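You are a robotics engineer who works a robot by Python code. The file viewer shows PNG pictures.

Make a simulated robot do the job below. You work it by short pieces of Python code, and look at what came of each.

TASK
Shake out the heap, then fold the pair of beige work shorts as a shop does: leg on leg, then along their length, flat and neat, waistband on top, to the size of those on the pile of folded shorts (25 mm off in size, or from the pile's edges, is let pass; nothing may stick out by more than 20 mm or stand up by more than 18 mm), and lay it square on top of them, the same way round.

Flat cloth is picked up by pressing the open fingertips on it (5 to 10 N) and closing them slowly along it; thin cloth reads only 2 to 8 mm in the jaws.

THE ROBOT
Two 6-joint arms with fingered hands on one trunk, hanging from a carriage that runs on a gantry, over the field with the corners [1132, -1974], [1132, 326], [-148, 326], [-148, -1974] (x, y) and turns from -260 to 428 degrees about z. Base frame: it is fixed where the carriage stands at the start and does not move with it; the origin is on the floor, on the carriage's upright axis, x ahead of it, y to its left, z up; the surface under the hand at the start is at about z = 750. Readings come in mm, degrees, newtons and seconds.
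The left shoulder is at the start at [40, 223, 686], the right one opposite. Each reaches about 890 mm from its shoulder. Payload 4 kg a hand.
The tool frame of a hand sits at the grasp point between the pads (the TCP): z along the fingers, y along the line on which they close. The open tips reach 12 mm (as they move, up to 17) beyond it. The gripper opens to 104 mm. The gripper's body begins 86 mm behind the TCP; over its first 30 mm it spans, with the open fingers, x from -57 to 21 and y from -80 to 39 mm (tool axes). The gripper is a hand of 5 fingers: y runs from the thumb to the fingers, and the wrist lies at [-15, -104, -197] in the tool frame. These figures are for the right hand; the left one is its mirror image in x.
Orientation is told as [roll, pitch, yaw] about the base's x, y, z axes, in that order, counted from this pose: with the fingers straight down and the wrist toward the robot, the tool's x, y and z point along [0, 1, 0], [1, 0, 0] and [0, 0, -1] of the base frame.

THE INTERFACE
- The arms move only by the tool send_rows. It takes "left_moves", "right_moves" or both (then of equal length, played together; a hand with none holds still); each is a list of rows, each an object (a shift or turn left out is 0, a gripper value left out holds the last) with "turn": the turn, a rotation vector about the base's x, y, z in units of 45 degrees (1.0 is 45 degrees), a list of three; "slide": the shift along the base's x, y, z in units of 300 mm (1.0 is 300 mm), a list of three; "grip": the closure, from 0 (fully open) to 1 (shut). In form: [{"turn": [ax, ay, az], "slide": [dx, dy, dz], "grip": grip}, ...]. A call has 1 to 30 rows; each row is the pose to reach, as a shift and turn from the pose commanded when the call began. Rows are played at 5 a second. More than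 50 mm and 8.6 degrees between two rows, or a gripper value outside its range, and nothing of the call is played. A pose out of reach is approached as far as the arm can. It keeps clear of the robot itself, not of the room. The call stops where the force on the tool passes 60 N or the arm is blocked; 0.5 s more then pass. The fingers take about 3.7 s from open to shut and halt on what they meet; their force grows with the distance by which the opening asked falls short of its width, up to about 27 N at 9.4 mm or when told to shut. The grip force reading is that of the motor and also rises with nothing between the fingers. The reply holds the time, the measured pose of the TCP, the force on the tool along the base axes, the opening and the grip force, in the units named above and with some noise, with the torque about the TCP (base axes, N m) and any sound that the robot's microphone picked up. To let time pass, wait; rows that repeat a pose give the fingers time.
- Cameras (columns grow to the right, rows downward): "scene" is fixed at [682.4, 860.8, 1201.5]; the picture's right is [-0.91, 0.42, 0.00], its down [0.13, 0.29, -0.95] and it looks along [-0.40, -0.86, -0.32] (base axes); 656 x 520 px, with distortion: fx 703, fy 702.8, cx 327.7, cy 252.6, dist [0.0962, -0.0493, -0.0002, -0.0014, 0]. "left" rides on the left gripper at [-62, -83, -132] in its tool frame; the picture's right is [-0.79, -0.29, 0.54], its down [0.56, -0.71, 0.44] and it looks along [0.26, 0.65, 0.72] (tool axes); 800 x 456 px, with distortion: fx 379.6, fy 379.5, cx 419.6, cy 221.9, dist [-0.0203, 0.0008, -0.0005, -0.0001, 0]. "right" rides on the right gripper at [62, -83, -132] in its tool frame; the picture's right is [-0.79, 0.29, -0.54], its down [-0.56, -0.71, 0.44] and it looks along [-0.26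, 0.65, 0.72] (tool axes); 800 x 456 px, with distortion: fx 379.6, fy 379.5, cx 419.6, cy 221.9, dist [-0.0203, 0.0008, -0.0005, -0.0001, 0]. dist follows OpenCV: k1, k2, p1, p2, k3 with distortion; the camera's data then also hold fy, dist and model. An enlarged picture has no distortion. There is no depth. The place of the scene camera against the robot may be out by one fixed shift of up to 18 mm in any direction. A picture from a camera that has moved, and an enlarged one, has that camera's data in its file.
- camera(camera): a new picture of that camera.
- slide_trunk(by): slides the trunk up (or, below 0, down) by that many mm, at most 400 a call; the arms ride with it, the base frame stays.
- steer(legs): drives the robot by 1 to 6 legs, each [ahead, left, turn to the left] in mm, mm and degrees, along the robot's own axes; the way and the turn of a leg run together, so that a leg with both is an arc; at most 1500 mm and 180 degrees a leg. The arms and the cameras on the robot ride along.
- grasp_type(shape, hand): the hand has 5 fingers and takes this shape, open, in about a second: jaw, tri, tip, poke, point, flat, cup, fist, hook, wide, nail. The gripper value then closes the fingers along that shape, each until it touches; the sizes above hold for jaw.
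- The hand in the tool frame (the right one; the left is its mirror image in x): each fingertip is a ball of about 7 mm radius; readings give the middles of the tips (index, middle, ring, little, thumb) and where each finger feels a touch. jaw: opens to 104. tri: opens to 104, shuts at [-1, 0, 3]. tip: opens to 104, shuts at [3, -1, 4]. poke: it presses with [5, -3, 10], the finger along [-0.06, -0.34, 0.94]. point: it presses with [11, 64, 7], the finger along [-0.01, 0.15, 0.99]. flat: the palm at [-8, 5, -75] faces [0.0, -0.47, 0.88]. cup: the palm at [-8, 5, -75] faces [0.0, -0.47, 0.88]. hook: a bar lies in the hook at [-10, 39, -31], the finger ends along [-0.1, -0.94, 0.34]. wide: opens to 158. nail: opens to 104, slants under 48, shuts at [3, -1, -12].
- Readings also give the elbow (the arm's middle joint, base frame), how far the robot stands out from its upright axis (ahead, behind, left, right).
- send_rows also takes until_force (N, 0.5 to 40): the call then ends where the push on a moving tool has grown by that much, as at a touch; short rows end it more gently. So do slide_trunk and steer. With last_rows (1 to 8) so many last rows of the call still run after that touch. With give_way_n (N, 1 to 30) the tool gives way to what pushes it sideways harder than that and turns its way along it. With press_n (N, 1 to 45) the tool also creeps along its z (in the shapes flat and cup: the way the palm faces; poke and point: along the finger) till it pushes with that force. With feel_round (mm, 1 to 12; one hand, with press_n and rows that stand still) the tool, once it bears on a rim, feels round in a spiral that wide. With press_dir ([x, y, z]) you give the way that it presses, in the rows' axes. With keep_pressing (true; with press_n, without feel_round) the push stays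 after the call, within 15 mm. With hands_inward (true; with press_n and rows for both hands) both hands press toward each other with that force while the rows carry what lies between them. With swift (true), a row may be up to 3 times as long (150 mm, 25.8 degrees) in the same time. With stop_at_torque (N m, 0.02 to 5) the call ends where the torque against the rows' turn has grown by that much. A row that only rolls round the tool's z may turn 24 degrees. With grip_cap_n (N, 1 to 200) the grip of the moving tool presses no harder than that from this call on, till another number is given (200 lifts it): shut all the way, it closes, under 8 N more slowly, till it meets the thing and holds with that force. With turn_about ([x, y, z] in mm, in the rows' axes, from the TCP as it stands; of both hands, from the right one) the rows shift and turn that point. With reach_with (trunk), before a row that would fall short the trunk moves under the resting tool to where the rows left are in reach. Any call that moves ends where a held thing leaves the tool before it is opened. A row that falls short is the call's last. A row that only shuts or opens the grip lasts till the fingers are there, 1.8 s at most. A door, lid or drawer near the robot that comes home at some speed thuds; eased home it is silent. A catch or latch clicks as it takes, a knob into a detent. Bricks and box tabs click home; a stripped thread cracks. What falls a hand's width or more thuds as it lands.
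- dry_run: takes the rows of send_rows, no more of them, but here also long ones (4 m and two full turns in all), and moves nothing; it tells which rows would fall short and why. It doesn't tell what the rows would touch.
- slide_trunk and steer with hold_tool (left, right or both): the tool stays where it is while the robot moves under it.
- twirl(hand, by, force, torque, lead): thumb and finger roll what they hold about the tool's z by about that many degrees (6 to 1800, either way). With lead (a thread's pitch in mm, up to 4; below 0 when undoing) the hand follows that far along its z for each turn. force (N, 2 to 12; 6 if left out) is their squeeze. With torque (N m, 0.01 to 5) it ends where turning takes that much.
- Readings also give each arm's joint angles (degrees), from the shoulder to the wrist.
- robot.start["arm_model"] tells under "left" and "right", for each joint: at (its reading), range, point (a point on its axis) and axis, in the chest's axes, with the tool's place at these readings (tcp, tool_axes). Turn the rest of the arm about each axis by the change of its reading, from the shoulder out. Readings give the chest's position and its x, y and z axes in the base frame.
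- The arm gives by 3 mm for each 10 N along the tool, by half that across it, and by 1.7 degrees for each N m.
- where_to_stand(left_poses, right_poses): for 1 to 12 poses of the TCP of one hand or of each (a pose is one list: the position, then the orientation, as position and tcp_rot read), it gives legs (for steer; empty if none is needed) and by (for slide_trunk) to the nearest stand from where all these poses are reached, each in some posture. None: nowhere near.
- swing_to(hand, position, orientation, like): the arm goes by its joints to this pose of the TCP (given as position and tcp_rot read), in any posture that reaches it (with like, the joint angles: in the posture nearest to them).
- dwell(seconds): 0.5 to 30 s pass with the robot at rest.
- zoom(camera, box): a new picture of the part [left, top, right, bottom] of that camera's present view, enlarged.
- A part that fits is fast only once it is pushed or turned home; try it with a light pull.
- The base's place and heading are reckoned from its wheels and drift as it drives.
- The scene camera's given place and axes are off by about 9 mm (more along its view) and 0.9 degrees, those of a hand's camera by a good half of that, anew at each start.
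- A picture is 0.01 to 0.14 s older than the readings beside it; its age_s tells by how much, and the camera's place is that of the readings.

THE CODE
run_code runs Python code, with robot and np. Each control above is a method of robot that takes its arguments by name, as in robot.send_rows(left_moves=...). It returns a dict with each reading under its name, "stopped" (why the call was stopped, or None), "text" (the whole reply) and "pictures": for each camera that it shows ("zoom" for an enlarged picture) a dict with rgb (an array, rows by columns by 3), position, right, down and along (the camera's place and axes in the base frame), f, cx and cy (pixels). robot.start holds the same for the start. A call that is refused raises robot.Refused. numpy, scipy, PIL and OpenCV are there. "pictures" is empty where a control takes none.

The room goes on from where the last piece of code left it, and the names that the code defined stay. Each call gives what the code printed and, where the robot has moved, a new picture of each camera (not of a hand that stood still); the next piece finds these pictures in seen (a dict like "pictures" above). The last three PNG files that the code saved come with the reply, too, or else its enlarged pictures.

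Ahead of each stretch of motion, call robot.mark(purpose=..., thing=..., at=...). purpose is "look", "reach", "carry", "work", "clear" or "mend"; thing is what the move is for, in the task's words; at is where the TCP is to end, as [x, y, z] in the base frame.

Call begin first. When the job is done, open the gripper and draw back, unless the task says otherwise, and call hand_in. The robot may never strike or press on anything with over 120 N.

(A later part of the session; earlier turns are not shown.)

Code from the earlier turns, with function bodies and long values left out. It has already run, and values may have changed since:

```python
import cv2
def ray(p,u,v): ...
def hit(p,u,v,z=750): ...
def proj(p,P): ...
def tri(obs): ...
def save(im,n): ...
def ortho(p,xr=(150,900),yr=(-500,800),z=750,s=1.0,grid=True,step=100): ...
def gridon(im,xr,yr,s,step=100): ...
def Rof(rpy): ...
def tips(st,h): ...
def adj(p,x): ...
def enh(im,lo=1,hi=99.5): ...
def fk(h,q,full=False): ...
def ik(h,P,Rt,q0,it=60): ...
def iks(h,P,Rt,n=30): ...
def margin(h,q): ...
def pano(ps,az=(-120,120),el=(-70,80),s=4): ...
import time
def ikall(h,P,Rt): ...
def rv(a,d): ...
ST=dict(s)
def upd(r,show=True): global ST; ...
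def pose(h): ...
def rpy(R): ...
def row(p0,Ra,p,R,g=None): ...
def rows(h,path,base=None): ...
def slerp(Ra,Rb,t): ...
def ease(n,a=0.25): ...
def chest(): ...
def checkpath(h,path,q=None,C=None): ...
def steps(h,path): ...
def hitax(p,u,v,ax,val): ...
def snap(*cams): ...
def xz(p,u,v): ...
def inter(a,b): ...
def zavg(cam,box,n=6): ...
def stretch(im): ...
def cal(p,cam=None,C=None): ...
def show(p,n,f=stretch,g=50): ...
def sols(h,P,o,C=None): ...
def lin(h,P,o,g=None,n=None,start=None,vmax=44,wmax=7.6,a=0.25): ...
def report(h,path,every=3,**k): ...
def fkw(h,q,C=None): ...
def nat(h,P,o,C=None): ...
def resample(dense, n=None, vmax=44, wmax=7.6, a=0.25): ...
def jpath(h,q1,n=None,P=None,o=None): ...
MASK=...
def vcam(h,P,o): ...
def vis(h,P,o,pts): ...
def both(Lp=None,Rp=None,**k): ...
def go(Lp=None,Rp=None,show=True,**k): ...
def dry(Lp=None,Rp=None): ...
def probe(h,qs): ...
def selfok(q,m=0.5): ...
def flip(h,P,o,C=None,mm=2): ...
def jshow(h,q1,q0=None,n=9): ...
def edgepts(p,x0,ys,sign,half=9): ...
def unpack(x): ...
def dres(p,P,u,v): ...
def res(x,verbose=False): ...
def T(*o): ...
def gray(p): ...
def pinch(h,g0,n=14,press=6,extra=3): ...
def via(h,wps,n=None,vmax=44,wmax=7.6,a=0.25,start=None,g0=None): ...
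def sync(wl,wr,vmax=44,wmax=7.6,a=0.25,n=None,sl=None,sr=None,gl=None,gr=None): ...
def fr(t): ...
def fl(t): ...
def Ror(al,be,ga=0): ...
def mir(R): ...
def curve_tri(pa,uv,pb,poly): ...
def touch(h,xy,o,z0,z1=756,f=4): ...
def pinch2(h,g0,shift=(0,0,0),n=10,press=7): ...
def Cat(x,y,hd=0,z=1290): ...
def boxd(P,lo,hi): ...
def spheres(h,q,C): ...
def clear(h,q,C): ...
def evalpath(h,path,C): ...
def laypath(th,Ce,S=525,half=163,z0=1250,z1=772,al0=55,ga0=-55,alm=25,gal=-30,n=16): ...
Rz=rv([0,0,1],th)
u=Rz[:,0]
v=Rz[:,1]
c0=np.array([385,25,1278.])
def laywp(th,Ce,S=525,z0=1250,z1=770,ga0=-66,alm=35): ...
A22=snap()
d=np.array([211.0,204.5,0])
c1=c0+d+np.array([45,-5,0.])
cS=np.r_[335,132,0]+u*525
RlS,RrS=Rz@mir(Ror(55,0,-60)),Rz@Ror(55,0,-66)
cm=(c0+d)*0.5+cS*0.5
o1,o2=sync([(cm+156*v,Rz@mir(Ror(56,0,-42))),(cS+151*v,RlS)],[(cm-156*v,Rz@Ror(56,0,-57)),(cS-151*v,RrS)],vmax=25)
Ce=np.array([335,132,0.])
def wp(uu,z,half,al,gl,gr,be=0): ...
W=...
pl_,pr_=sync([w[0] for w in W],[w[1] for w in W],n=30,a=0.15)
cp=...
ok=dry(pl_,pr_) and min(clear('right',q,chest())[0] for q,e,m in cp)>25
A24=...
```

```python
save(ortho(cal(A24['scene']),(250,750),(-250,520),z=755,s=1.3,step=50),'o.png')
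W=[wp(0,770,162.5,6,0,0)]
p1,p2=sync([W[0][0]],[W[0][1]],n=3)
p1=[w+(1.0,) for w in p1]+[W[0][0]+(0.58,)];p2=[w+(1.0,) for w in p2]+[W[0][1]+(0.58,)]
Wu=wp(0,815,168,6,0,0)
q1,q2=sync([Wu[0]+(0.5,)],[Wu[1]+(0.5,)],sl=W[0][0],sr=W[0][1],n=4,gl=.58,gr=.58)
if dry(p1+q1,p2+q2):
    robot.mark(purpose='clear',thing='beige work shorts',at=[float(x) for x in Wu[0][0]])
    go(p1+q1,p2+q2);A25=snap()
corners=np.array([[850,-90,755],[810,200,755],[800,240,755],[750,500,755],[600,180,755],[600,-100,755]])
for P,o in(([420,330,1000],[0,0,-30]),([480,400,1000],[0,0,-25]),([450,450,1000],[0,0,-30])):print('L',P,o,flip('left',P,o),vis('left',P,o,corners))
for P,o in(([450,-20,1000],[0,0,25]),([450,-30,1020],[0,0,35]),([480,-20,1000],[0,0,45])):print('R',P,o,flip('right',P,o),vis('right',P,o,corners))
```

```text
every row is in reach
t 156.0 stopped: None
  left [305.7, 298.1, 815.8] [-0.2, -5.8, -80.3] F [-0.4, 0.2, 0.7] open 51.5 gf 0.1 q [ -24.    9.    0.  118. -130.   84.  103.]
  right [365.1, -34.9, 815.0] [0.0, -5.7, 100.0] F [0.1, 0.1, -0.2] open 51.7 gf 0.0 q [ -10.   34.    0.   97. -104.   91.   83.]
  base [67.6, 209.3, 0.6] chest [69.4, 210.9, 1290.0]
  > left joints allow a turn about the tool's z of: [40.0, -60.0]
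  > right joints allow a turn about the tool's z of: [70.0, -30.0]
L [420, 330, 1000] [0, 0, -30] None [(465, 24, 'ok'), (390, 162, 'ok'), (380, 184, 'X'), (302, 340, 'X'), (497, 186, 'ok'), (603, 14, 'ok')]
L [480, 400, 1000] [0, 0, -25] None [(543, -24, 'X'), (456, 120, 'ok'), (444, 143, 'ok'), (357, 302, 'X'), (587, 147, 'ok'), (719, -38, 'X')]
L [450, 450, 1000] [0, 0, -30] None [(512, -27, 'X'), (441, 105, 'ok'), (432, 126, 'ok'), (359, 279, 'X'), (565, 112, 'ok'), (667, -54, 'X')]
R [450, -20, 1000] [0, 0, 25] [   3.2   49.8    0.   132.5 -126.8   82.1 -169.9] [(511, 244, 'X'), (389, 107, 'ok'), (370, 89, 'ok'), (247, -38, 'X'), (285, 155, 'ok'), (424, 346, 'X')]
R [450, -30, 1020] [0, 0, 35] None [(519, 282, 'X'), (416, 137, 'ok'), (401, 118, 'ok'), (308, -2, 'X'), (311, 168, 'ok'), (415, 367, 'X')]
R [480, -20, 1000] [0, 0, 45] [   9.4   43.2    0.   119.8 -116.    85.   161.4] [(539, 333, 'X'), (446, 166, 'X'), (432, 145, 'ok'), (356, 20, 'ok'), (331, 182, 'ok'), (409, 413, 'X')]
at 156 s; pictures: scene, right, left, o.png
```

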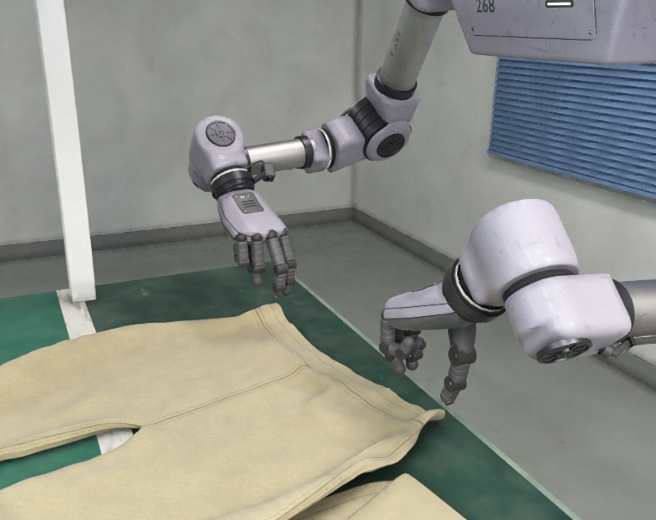

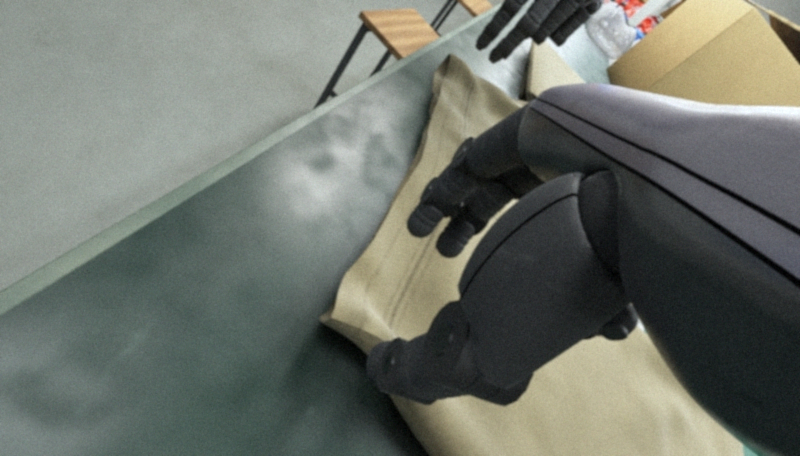

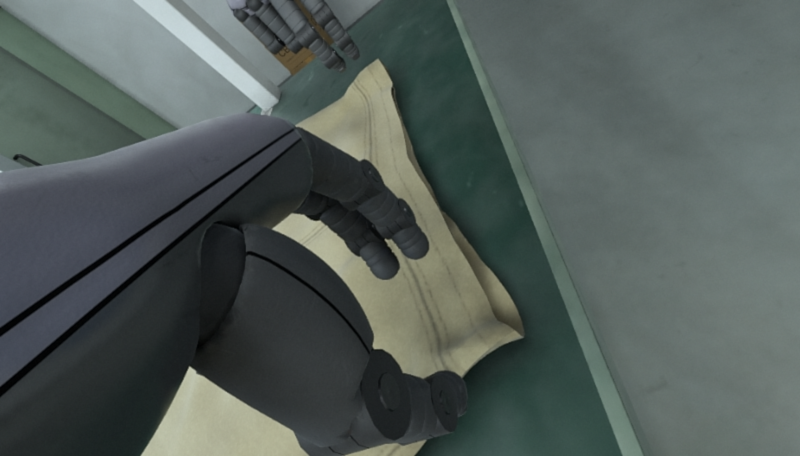

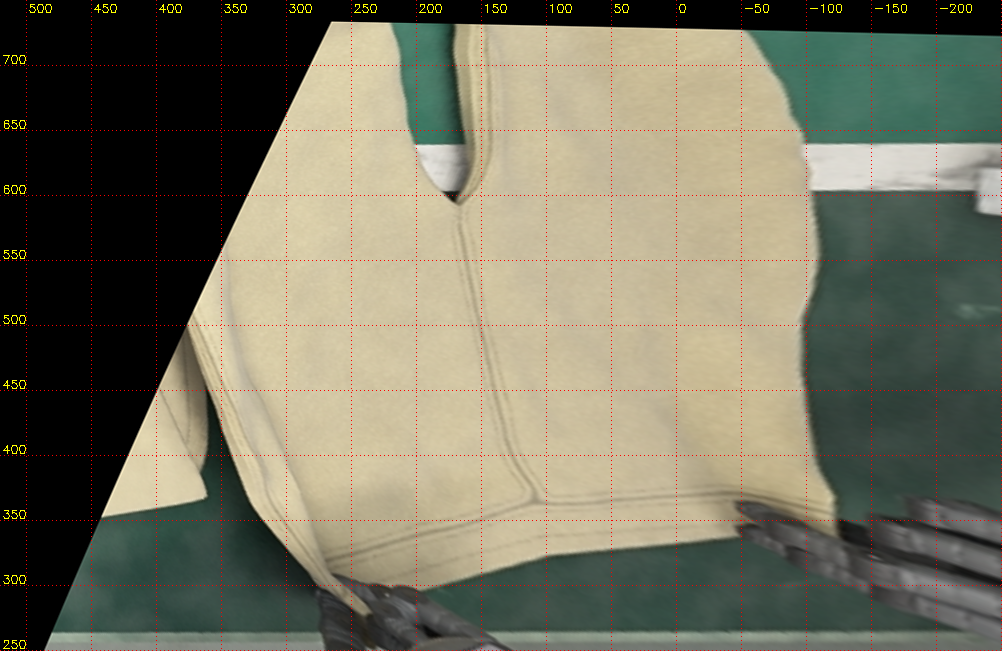

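```python
def nvis(h,P,R,pts):
    return sum(x[2]=='ok' for x in vis(h,P,R,pts))
def viewsearch(h,pts,center,span=(150,150,120),N=500,C=None,seed=0,yawr=(20,80),top=4,w=1/300):
    rs=np.random.RandomState(seed);out=[];p0=pose(h)[0];C=C or chest();m=1 if h=='right' else -1
    for i in range(N):
        P=np.array(center)+rs.uniform(-1,1,3)*span;o=[m*rs.uniform(-5,25),rs.uniform(-20,10),m*rs.uniform(*yawr)];R=Rof(o)
        n=nvis(h,P,R,pts)
        out.append((n-w*np.linalg.norm(vcam(h,P,R)['position']-np.mean(pts,0)),n,P.round(0),np.round(o)))
    out.sort(key=lambda x:-x[0]);res=[]
    for sc,n,P,o in out:
        q=flip(h,P,o,C,mm=5)
        if q is not None and q[6]*q[4]<0 and min(clear(h,q,C))>25:
            res.append((n,P,o,q));print(h,n,'/',len(pts),P,o,q.round(0))
            if len(res)>=top:break
    return res
ptsR=np.array([[860,-100,755],[820,190,755],[600,170,755],[600,-110,755],[730,-80,755],[840,50,755],[450,-80,755]])
ptsL=np.array([[820,220,755],[760,520,755],[600,170,755],[560,450,770],[790,380,755],[420,360,760]])
a=viewsearch('left',ptsR,[520,330,980],N=900)
b=viewsearch('right',ptsL,[450,60,980],N=900)
```

```text
left 7 / 7 [569. 262. 962.] [  4. -17. -54.] [  13.    0.    0.  107. -140.   81.  132.]
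left 7 / 7 [ 627.  261. 1008.] [-20.   4. -34.] [  36.   -1.    0.   85. -148.   99.  165.]
left 7 / 7 [559. 288. 960.] [ -5.  -6. -42.] [  16.    2.    0.  108. -147.   91.  150.]
left 7 / 7 [ 665.  300. 1020.] [ -7.   3. -52.] [  44.    2.    0.   75. -148.  100.  141.]
right 6 / 6 [ 492.  110. 1013.] [  1. -14.  34.] [   6.   13.    0.  132. -144.   88.  166.]
right 6 / 6 [569.  32. 992.] [ 3. -6. 44.] [  20.   24.    0.  105. -127.   88.  152.]
right 6 / 6 [ 502.  159. 1065.] [ -4. -13.  40.] [  15.   -7.    0.  134. -159.  105.  153.]
right 6 / 6 [ 598.   46. 1039.] [-0. -7. 59.] [  31.   19.    0.   96. -124.   97.  138.]
at 156 s; pictures: none, as the robot has not moved
```

```python
wl=[([380,305,900],Rof([-2,-6,-68]),0.5),([600,345,985],Rof([-4,-3,-42]),0.5)]
wr=[([400,10,900],Rof([0,-6,75]),0.5),([500,70,985],Rof([2,-10,45]),0.5)]
print(vis('left',wl[-1][0],wl[-1][1],ptsR),vis('right',wr[-1][0],wr[-1][1],ptsL))
pl_,pr_=sync(wl,wr)
for h,p in(('left',pl_),('right',pr_)):
    cp=report(h,p);print(np.array([clear(h,q,chest()) for q,e,m in cp]).min(0))
def full(cam,n=6):
    acc=0
    for i in range(n):
        p=robot.camera(camera=cam)['pictures'][cam];acc=acc+p['rgb'].astype(float)
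    return dict(p,rgb=(acc/n).astype(np.uint8),cam=cam)
def orthom(p,xr,yr,z,s):
    q=cal(p);rgb=q['rgb'].copy()
    if p['cam'] in MASK and 'dist' in p: cv2.fillPoly(rgb,[MASK[p['cam']].astype(np.int32)],(0,0,0))
    return ortho(dict(q,rgb=rgb),xr,yr,z=z,s=s,grid=False)
if dry(pl_,pr_):
    robot.mark(purpose='reach',thing='left leg of the beige work shorts',at=[600,345,985])
    go(pl_,pr_);FL26,FR26=full('left'),full('right')
    xr,yr=(250,920),(-200,600)
    save(gridon(orthom(FL26,xr,yr,755,1.2),xr,yr,1.2,50),'o1.png');save(gridon(orthom(FR26,xr,yr,755,1.2),xr,yr,1.2,50),'o2.png')
```

```text
[(489, 61, 'ok'), (433, 211, 'ok'), (611, 224, 'ok'), (673, 31, 'ok'), (562, 61, 'ok'), (462, 131, 'ok'), (845, 28, 'X')] [(442, 239, 'ok'), (340, 97, 'ok'), (328, 294, 'ok'), (230, 98, 'ok'), (386, 159, 'ok'), (95, 148, 'ok')]
left 11 rows; max err 0.0, min margin 20 end q [  26.   11.    0.   99. -141.   94.  150.]
[511.9 191.5 244.9 105.7]
right 11 rows; max err 0.0, min margin 15 end q [   8.   24.    0.  121. -128.   84.  157.]
[120.3 241.  265.4 105.1]
every row is in reach
t 158.7 stopped: None
  left [600.1, 345.0, 984.5] [-4.1, -3.0, -41.9] F [-0.4, 0.2, 0.5] open 51.5 gf 0.0 q [  26.   11.    0.   99. -141.   94.  150.]
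  right [499.9, 69.7, 985.2] [1.9, -10.0, 45.1] F [-0.1, 0.2, 0.1] open 51.7 gf 0.0 q [   8.   24.    0.  121. -128.   84.  157.]
  base [67.6, 209.3, 0.6] chest [69.3, 210.8, 1290.0]
  > left joints allow a turn about the tool's z of: [60.0, -20.0]
  > right joints allow a turn about the tool's z of: [10.0, -60.0]
at 159 s; pictures: scene, right, left, o1.png, o2.png
```

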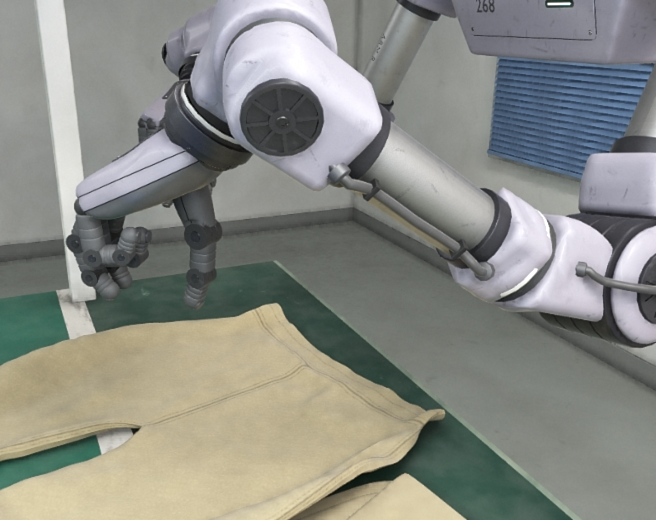

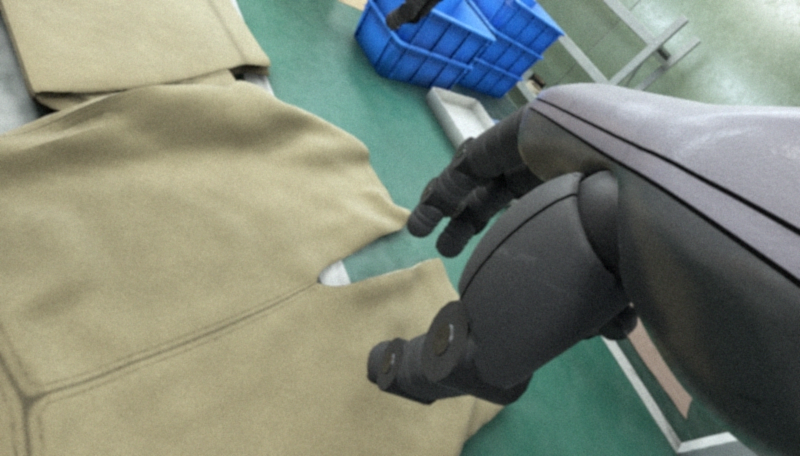

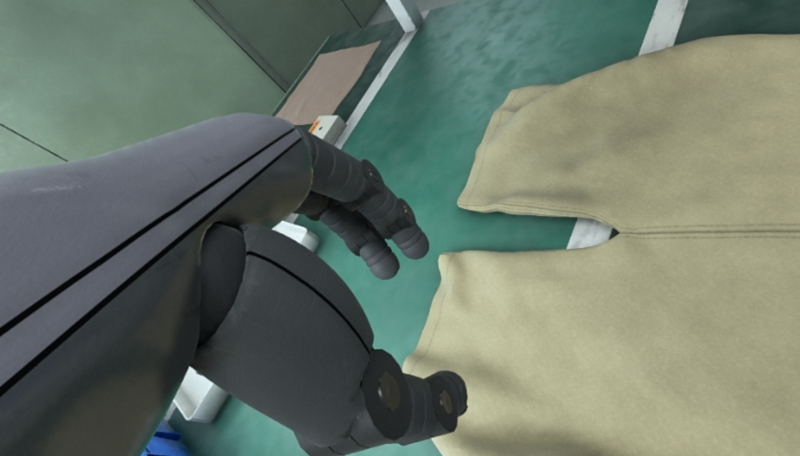

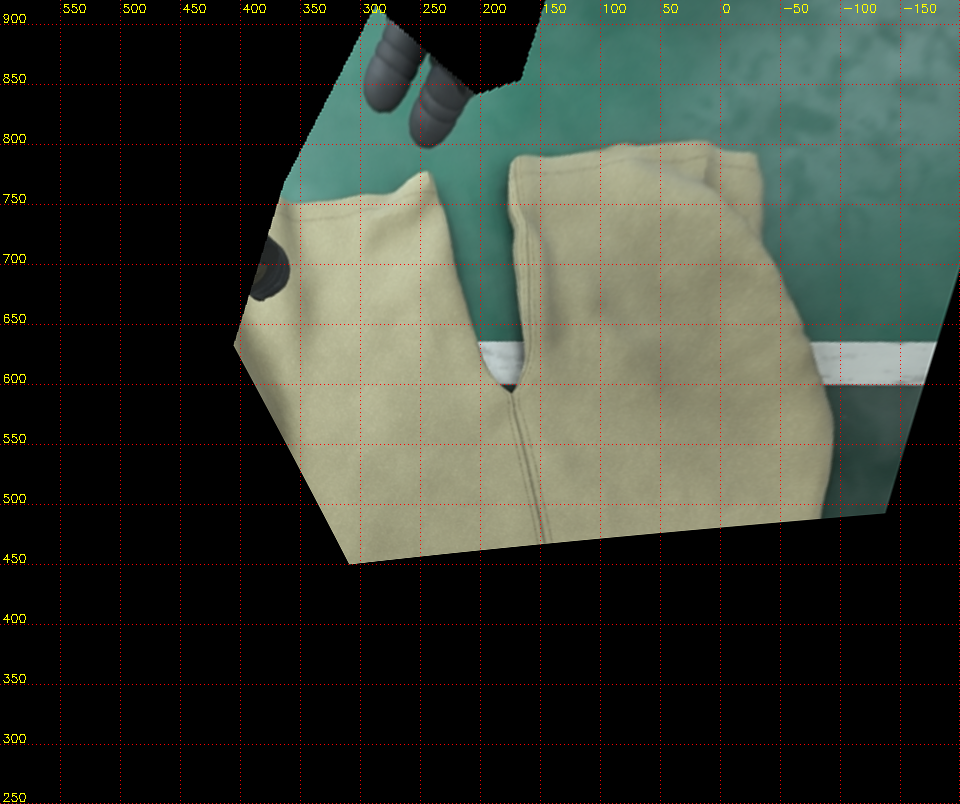

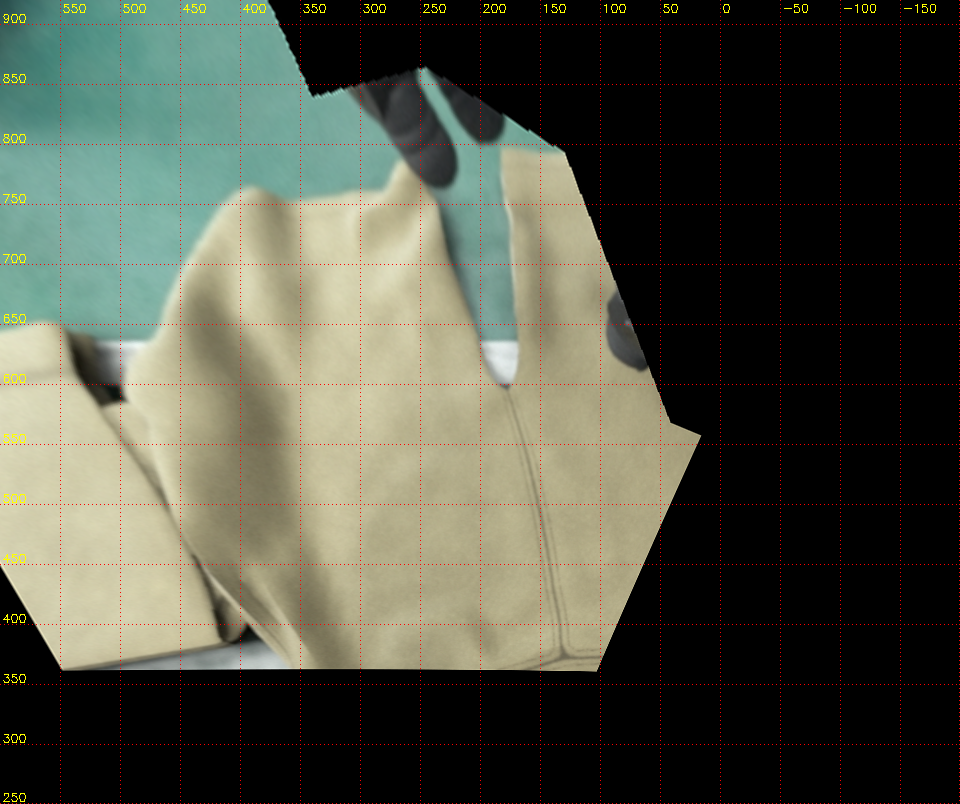

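```python
ZL26=zavg('left',[430,50,700,230],5);show(ZL26,'z0.png')
ZR26=zavg('right',[150,50,430,240],8);show(ZR26,'z1.png')
ZL26b=zavg('left',[340,240,620,456],4);show(ZL26b,'z2.png')
```

```text
at 159 s; pictures: z0.png, z1.png, z2.png
```

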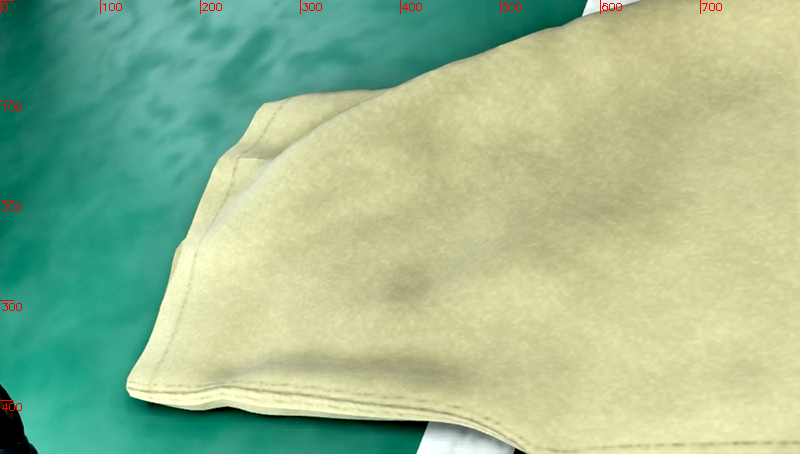

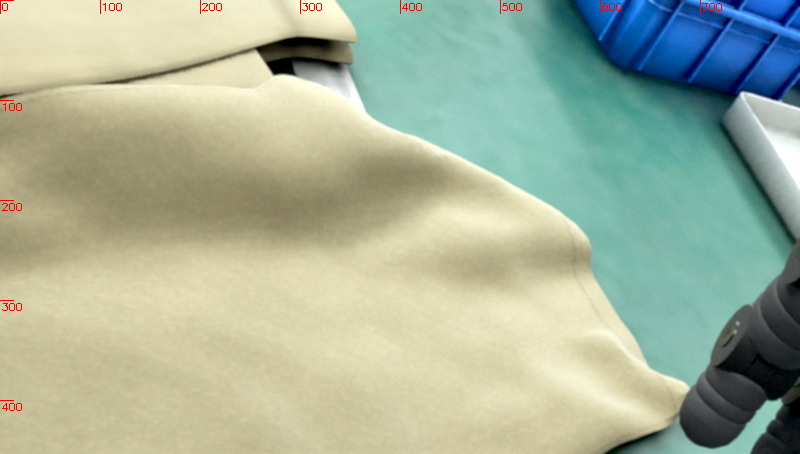

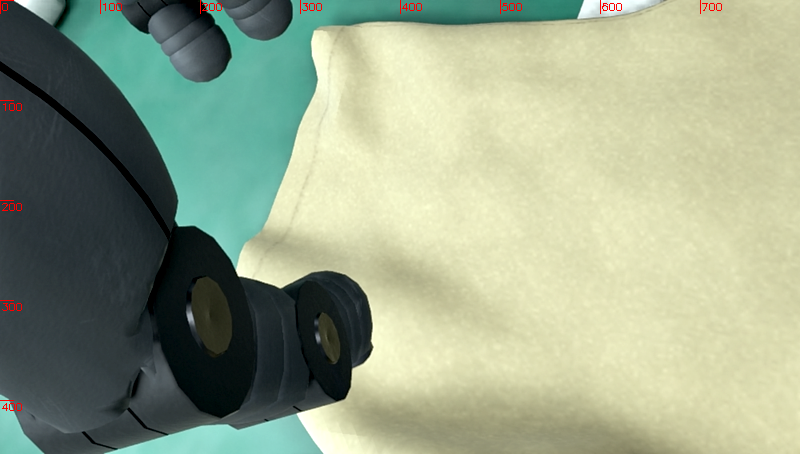

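```python
for xc,yc,hd in((210,211,0),(230,260,0),(210,280,-12),(230,150,0)):
    C=Cat(xc,yc,hd)
    for yaw in(30,50,70,90):
        o=[]
        for P in([785,-15,762],[822,-58,765]):
            q=flip('right',P,[0,0,yaw],C,mm=1);o.append(None if q is None else (round(margin('right',q)),round(clear('right',q,C)[0])))
        print((xc,yc,hd),yaw,o)
C=Cat(215,240)
ptsH=np.array([[750,400,755],[720,490,755],[650,470,760],[700,420,755],[600,470,775]])
for P,o in(([680,540,880],[0,0,-70]),([700,520,870],[-10,0,-75]),([690,560,900],[-5,0,-60]),([720,540,880],[-10,0,-90])):
    print(P,o,flip('left',P,o,C),vcam('left',P,o)['position'].round(0),vis('left',P,o,ptsH))
ptsG=np.array([[793,-30,755],[800,10,755],[720,-35,755],[790,80,755],[650,-70,760]])
for P,o in(([740,-30,870],[0,0,45]),([750,-50,870],[0,0,55]),([730,-50,880],[0,0,40])):
    q=flip('right',P,o,C);print(P,o,q,clear('right',q,C)[0],vcam('right',P,o)['position'].round(0),vis('right',P,o,ptsG))
```

```text
(210, 211, 0) 30 [(23, 59), (28, 33)]
(210, 211, 0) 50 [(33, 49), (34, 33)]
(210, 211, 0) 70 [(35, 53), None]
(210, 211, 0) 90 [(15, 62), None]
(230, 260, 0) 30 [(30, 58), (35, 38)]
(230, 260, 0) 50 [(39, 54), (36, 38)]
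(230, 260, 0) 70 [(40, 58), (8, 49)]
(230, 260, 0) 90 [(22, 72), None]
(210, 280, -12) 30 [(23, 58), (11, 47)]
(210, 280, -12) 50 [(24, 55), None]
(210, 280, -12) 70 [None, None]
(210, 280, -12) 90 [None, None]
(230, 150, 0) 30 [(14, 54), (20, 25)]
(230, 150, 0) 50 [(26, 41), (30, 15)]
(230, 150, 0) 70 [(30, 39), (33, 13)]
(230, 150, 0) 90 [(29, 43), None]
[680, 540, 880] [0, 0, -70] [  13.9   34.4    0.    83.3 -111.    87.1  107.9] [ 594.  597. 1012.] [(429, 209, 'ok'), (463, 293, 'ok'), (545, 246, 'ok'), (479, 211, 'ok'), (615, 216, 'ok')]
[700, 520, 870] [-10, 0, -75] [  24.9   26.7    0.    68.  -117.6   98.7  103.3] [ 643.  590. 1011.] [(412, 234, 'ok'), (455, 326, 'ok'), (545, 275, 'ok'), (469, 238, 'ok'), (622, 246, 'ok')]
[690, 560, 900] [-5, 0, -60] [  16.2   37.2    0.    81.1 -108.7   86.6  118. ] [ 606.  607. 1037.] [(463, 191, 'ok'), (484, 276, 'ok'), (571, 246, 'ok'), (512, 202, 'ok'), (645, 231, 'ok')]
[720, 540, 880] [-10, 0, -90] [  35.3   24.9    0.    54.2 -124.6  108.1   85.5] [ 683.  623. 1021.] [(401, 237, 'ok'), (465, 305, 'ok'), (535, 240, 'ok'), (456, 227, 'ok'), (594, 197, 'ok')]
[740, -30, 870] [0, 0, 45] [  16.8   27.3    0.    83.7 -126.    76.   131.3] 22.798784126624724 [ 637.  -44. 1002.] [(392, 328, 'ok'), (382, 276, 'ok'), (299, 370, 'ok'), (344, 199, 'ok'), (181, 493, 'X')]
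[750, -50, 870] [0, 0, 55] [  21.5   28.     0.    74.6 -121.1   80.3  117.2] 4.061539970557483 [ 651.  -82. 1002.] [(379, 315, 'ok'), (377, 264, 'ok'), (278, 334, 'ok'), (352, 186, 'ok'), (137, 422, 'ok')]
[730, -50, 880] [0, 0, 40] [  14.2   31.5    0.    87.4 -124.4   74.   137.7] 0.7993449218180473 [ 626.  -55. 1012.] [(383, 297, 'ok'), (371, 250, 'ok'), (299, 339, 'ok'), (329, 179, 'ok'), (201, 452, 'X')]
at 159 s; pictures: none, as the robot has not moved
```

```python
def chk(Lp=None,Rp=None,minc=20):
    ok=True
    for h,p in(('left',Lp),('right',Rp)):
        if p is None:continue
        cp=report(h,p);cl=np.array([clear(h,q,chest()) for q,e,m in cp]).min(0);print('   clearance post/beam/shelf/bench',cl.round(0));ok&=cl[:3].min()>minc
    return dry(Lp,Rp) and ok
robot.mark(purpose='reach',thing='right hem corner of the beige work shorts',at=[748,0,870])
upd(robot.steer(legs=[[158,48,0]]))
pl_,pr_=sync([([700,540,880],[-5,0,-72],0.5)],[([748,0,870],[0,0,45],0.5)])
if chk(pl_,pr_):
    go(pl_,pr_);FL27,FR27=full('left'),full('right')
```

```text
t 160.3 stopped: None
  left [754.5, 392.9, 984.9] [-4.0, -3.1, -42.0] F [-0.2, 0.1, 0.4] open 51.5 gf 0.2 q [  26.   11.    0.   99. -141.   94.  150.]
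  right [653.6, 118.1, 985.2] [2.0, -9.9, 45.1] F [0.1, -0.1, -0.1] open 51.7 gf 0.0 q [   8.   24.    0.  121. -128.   84.  157.]
  base [224.8, 259.8, 0.5] chest [223.4, 259.4, 1290.0]
left 6 rows; max err 0.0, min margin 21 end q [  20.   29.    0.   77. -115.   94.  107.]
   clearance post/beam/shelf/bench [621. 199. 233. 156.]
right 6 rows; max err 0.0, min margin 17 end q [  16.   27.    0.   85. -127.   76.  133.]
   clearance post/beam/shelf/bench [ 52. 212. 231. 148.]
every row is in reach
t 162.0 stopped: None
  left [700.5, 540.3, 880.5] [-5.0, 0.0, -72.3] F [-0.2, 0.1, 0.8] open 51.5 gf 0.1 q [  20.   29.    0.   77. -115.   94.  107.]
  right [748.1, 0.6, 870.1] [0.0, -0.2, 45.2] F [-0.1, 0.0, -0.1] open 51.7 gf 0.1 q [  16.   27.    0.   85. -127.   76.  132.]
  base [225.2, 260.0, 0.5] chest [223.7, 259.6, 1290.0]
  > left joints allow a turn about the tool's z of: [30.0, -50.0]
  > right joints allow a turn about the tool's z of: [30.0, -70.0]
at 162 s; pictures: scene, right, left
```

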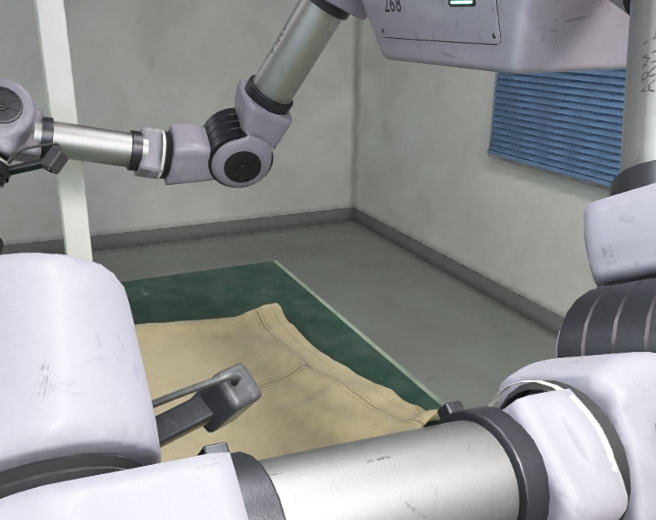

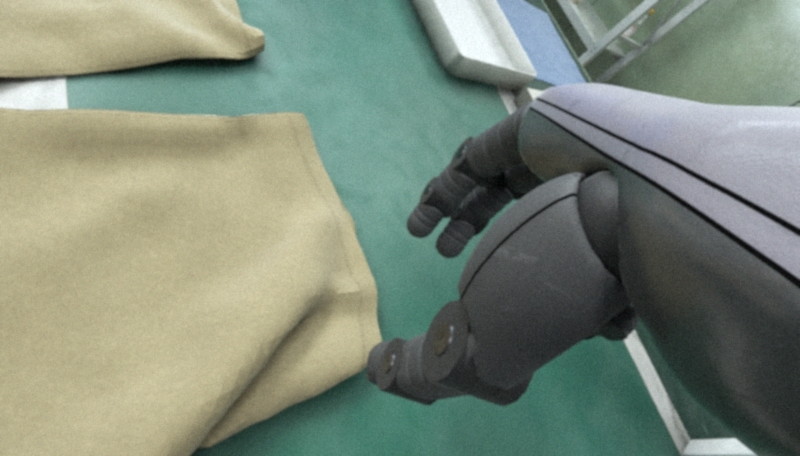

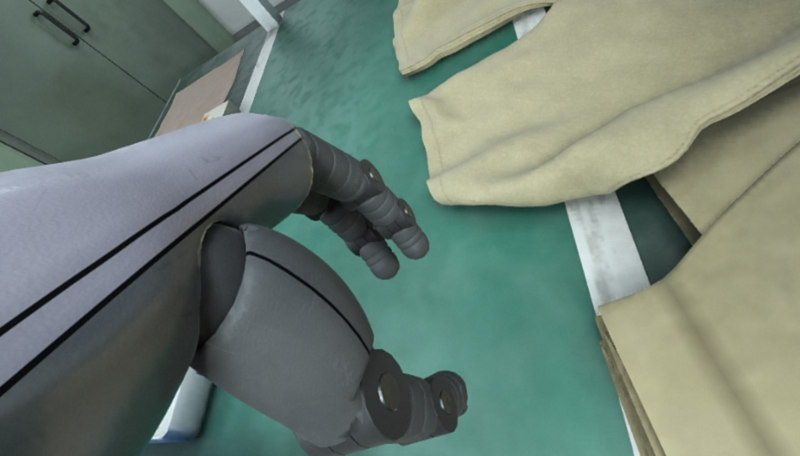

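```python
ZL27=zavg('left',[390,70,730,264],6);show(ZL27,'z0.png',f=lambda im:enh(stretch(im)))
ZR27=zavg('right',[120,220,440,456],8);show(ZR27,'z1.png',f=lambda im:enh(stretch(im)))
xr,yr=(560,860),(-130,560)
a=orthom(FL27,xr,yr,755,1.6);b=orthom(FR27,xr,yr,755,1.6);m=np.zeros(a.shape[:2],bool);m[:,:int((560-215)*1.6)]=True
save(gridon(np.where(m[...,None],a,b),xr,yr,1.6,50),'z2.png')
```

```text
at 162 s; pictures: z0.png, z1.png, z2.png
```

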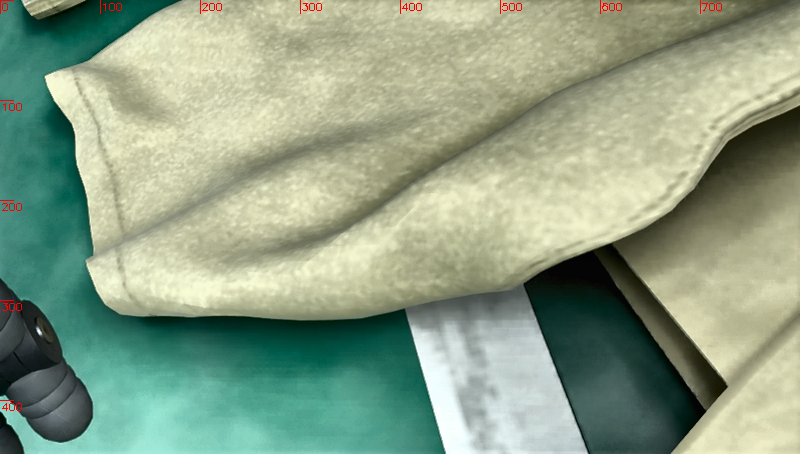

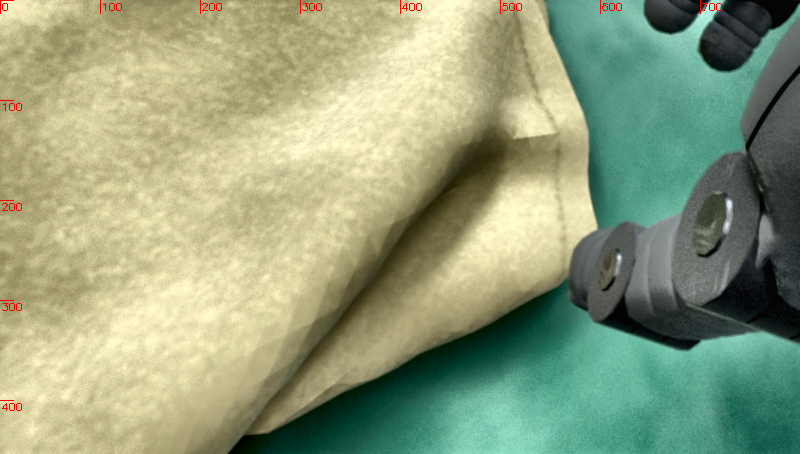

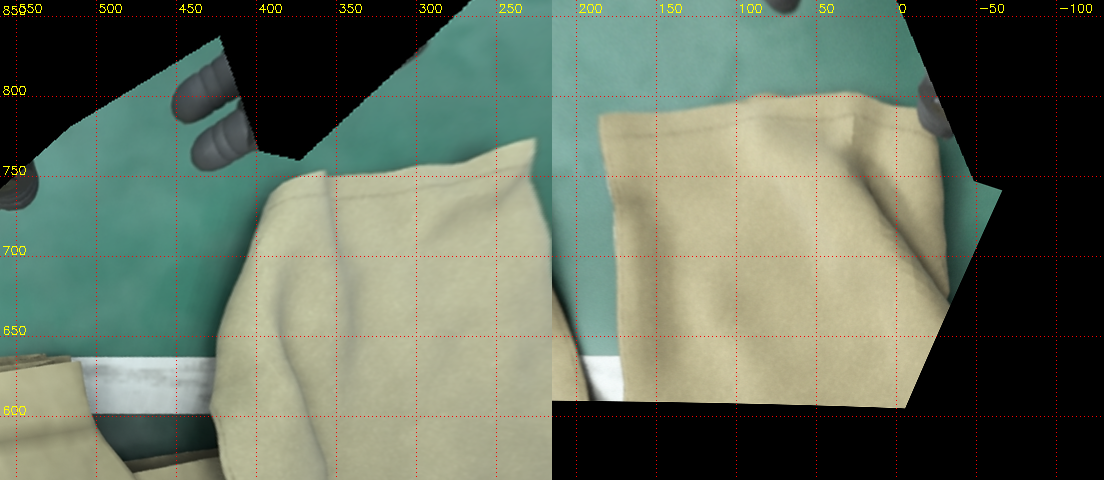

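```python
robot.mark(purpose='reach',thing='right hem corner of the beige work shorts',at=[767,-13,763])
pr_=via('right',[([764,-11,820],[0,0,58],0.54),([767,-13,788],[0,0,62],0.54)],g0=0.5,vmax=25)
for P,y in(([767,-13,762],62),([815,-55,768],50),([825,-62,768],45)):
    q=flip('right',P,[0,0,y]);print(q,None if q is None else clear('right',q,chest()))
if chk(None,pr_):
    go(None,pr_,show=False)
    touch('right',(767,-13),[0,0,62],780);print(tips(ST,'right'))
```

```text
[  24.1   21.     0.    52.7 -123.    71.8   95.7] [49.17008714906038, 277.24241451688556, 230.52391144002286, 39.88472779148901]
[  32.1   22.4    0.    39.9 -122.5   64.3   99. ] [35.604406076810065, 267.0858591236738, 230.52391144002286, 45.89891639747964]
[  32.8   22.4    0.    38.6 -123.    61.2  102.6] [35.54017032665821, 266.02085477765723, 230.52391144002286, 45.90175807892615]
right 5 rows; max err 0.0, min margin 38 end q [  24.   22.    0.   58. -123.   75.  100.]
   clearance post/beam/shelf/bench [ 45. 277. 231.  66.]
every row is in reach
t 165.5 stopped: stopped in row 6 (right hand): the force on the tool changed by as much as was asked; the commanded pose now lies on the row's line, as far along as the tool got
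  left [700.6, 539.8, 880.4] [-5.0, 0.0, -72.2] F [-0.1, 0.2, 0.6] open 51.5 gf 0.0 q [  20.   29.    0.   77. -115.   94.  107.]
  right [767.4, -13.3, 764.0] [0.3, -0.1, 61.8] F [0.2, -0.2, 3.0] open 47.1 gf 0.0 q [  24.   21.    0.   53. -123.   72.   96.]
  base [225.3, 260.0, 0.5] chest [223.9, 259.5, 1290.0]
  > right joints allow a turn about the tool's z of: [50.0, -40.0]
  > stopped in row 6 (right hand): the force on the tool changed by as much as was asked; the commanded pose now lies on the row's line, as far along as the tool got
[[775.6  17.4 760.2]
 [790.9   9.2 759.7]
 [787.7 -32.  818.7]
 [799.6 -42.2 826. ]
 [752.  -41.3 761.1]]
at 165 s; pictures: scene, right
```

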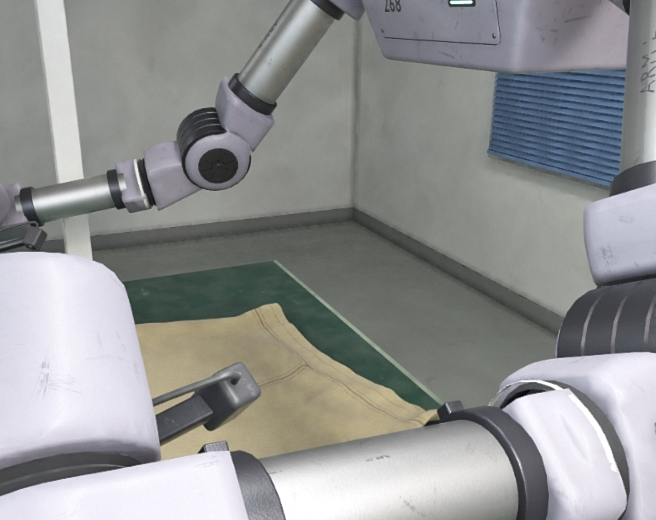

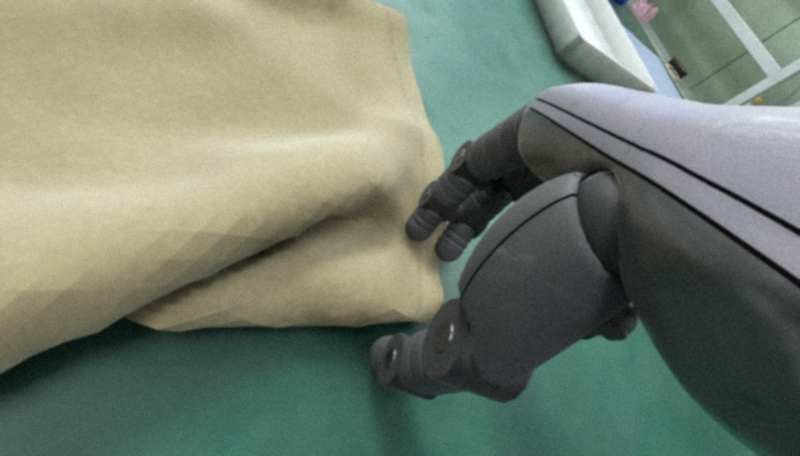

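```python
def topview(p,xr,yr,z,s,n,marks=(),step=25):
    im=gridon(stretch(ortho(cal(p),xr,yr,z=z,s=s,grid=False)),xr,yr,s,step)
    for m in marks:cv2.circle(im,(int((yr[1]-m[1])*s),int((xr[1]-m[0])*s)),int(7*s),(0,0,255),1)
    save(im,n)
F=full('right');topview(F,(640,840),(-90,130),756,4,'z0.png',tips(ST,'right')[[0,1,4]])
```

```text
at 165 s; pictures: z0.png
```

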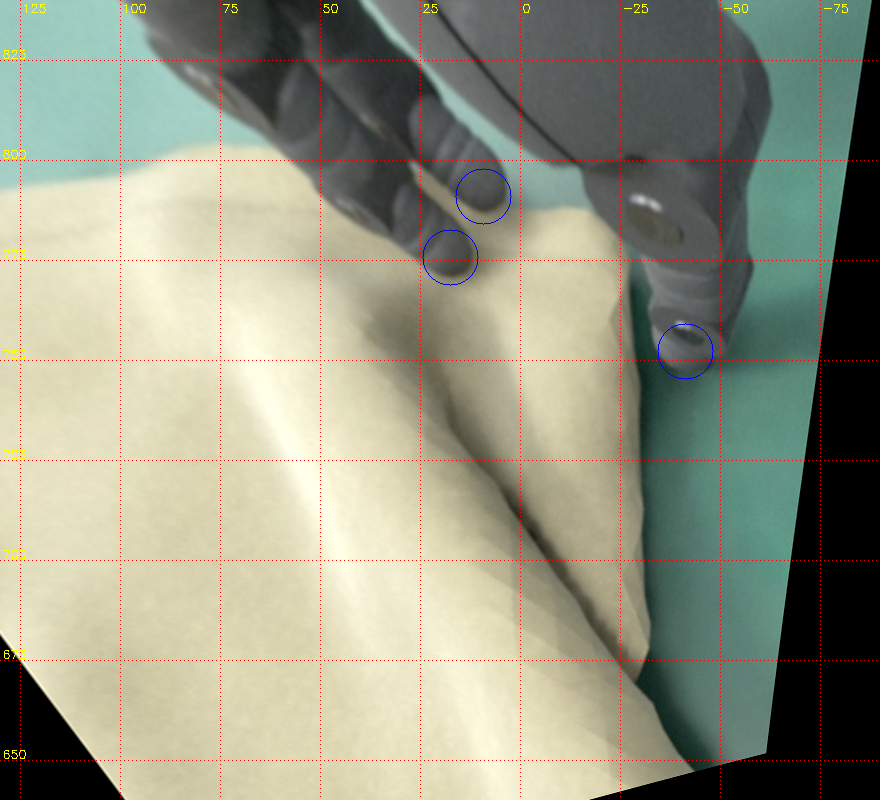

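```python
R=Rof([0,0,65])
go(None,[(np.array([764,-12,771.]),R),(np.array([757,-12,771.]),R),(np.array([757,-12,764.5]),R)],show=False)
robot.mark(purpose='work',thing='right hem corner of the beige work shorts',at=[757,-12,763])
pinch2('right',0.54,n=9)
```

```text
t 169.1 stopped: None
  left [700.8, 540.0, 880.6] [-5.0, 0.0, -72.2] F [-0.2, 0.4, 0.5] open 51.5 gf 0.1 q [  20.   29.    0.   77. -115.   94.  107.]
  right [757.2, -11.1, 763.3] [-0.3, -0.2, 65.1] F [0.2, 2.1, 6.7] open 9.1 gf 27.1 q [  23.   21.    0.   55. -122.   74.   94.]
  base [225.2, 260.0, 0.5] chest [224.0, 259.6, 1290.0]
  > right joints allow a turn about the tool's z of: [60.0, -50.0]
[[6.5, 13.1, 2.4], [-10.4, 7.3, 2.6], [-28.0, -5.2, -65.0], [-42.3, -6.5, -70.0], [1.6, -1.5, -1.2]]
at 169 s; pictures: scene, right
```

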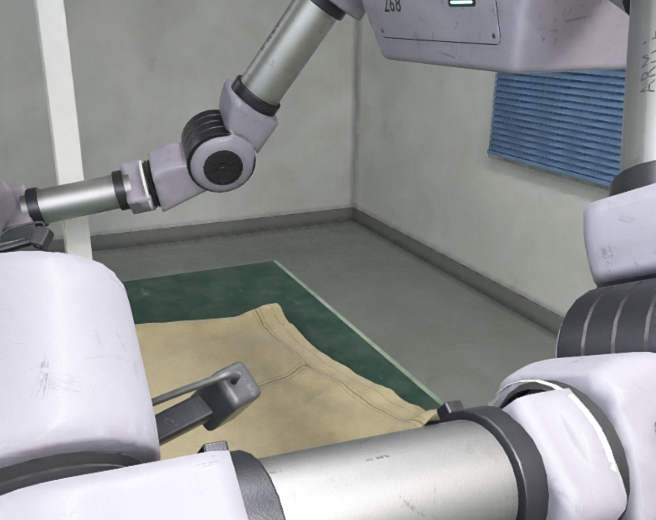

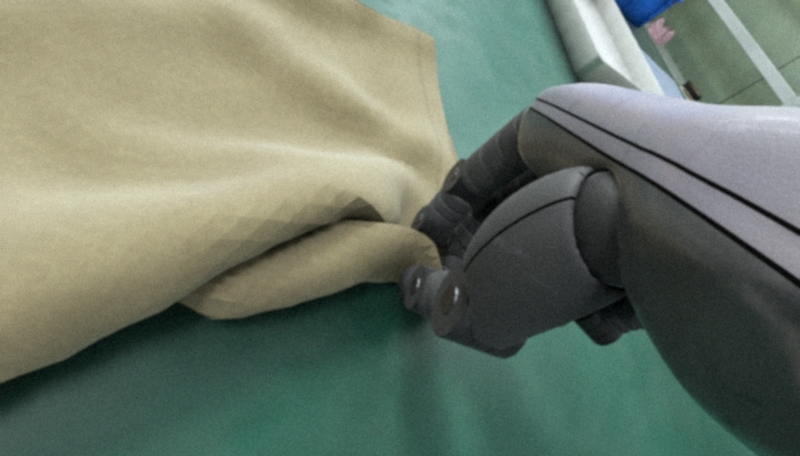

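```python
pr_=via('right',[([768,-17,785],[0,0,65]),([797,-30,785],[0,0,65])],vmax=14)
if chk(None,pr_):
    go(None,pr_);F=full('right');topview(F,(620,860),(-110,200),756,3,'z0.png')
    ZL=zavg('left',[360,0,600,136],4);show(ZL,'z1.png')
```

```text
right 6 rows; max err 0.0, min margin 39 end q [  32.   22.    0.   44. -124.   75.   91.]
   clearance post/beam/shelf/bench [ 45. 267. 230.  47.]
every row is in reach
t 170.7 stopped: None
  left [700.3, 540.0, 880.5] [-5.0, 0.0, -72.2] F [-0.1, 0.4, 0.7] open 51.5 gf 0.0 q [  20.   29.    0.   77. -115.   94.  107.]
  right [795.8, -30.7, 781.9] [0.2, 0.1, 65.2] F [-1.2, 0.4, -0.1] open 5.5 gf 26.8 q [  32.   22.    0.   43. -124.   75.   90.]
  base [225.2, 260.0, 0.5] chest [223.7, 259.6, 1290.0]
  > right joints allow a turn about the tool's z of: [60.0, -20.0]
at 171 s; pictures: scene, right, z0.png, z1.png
```

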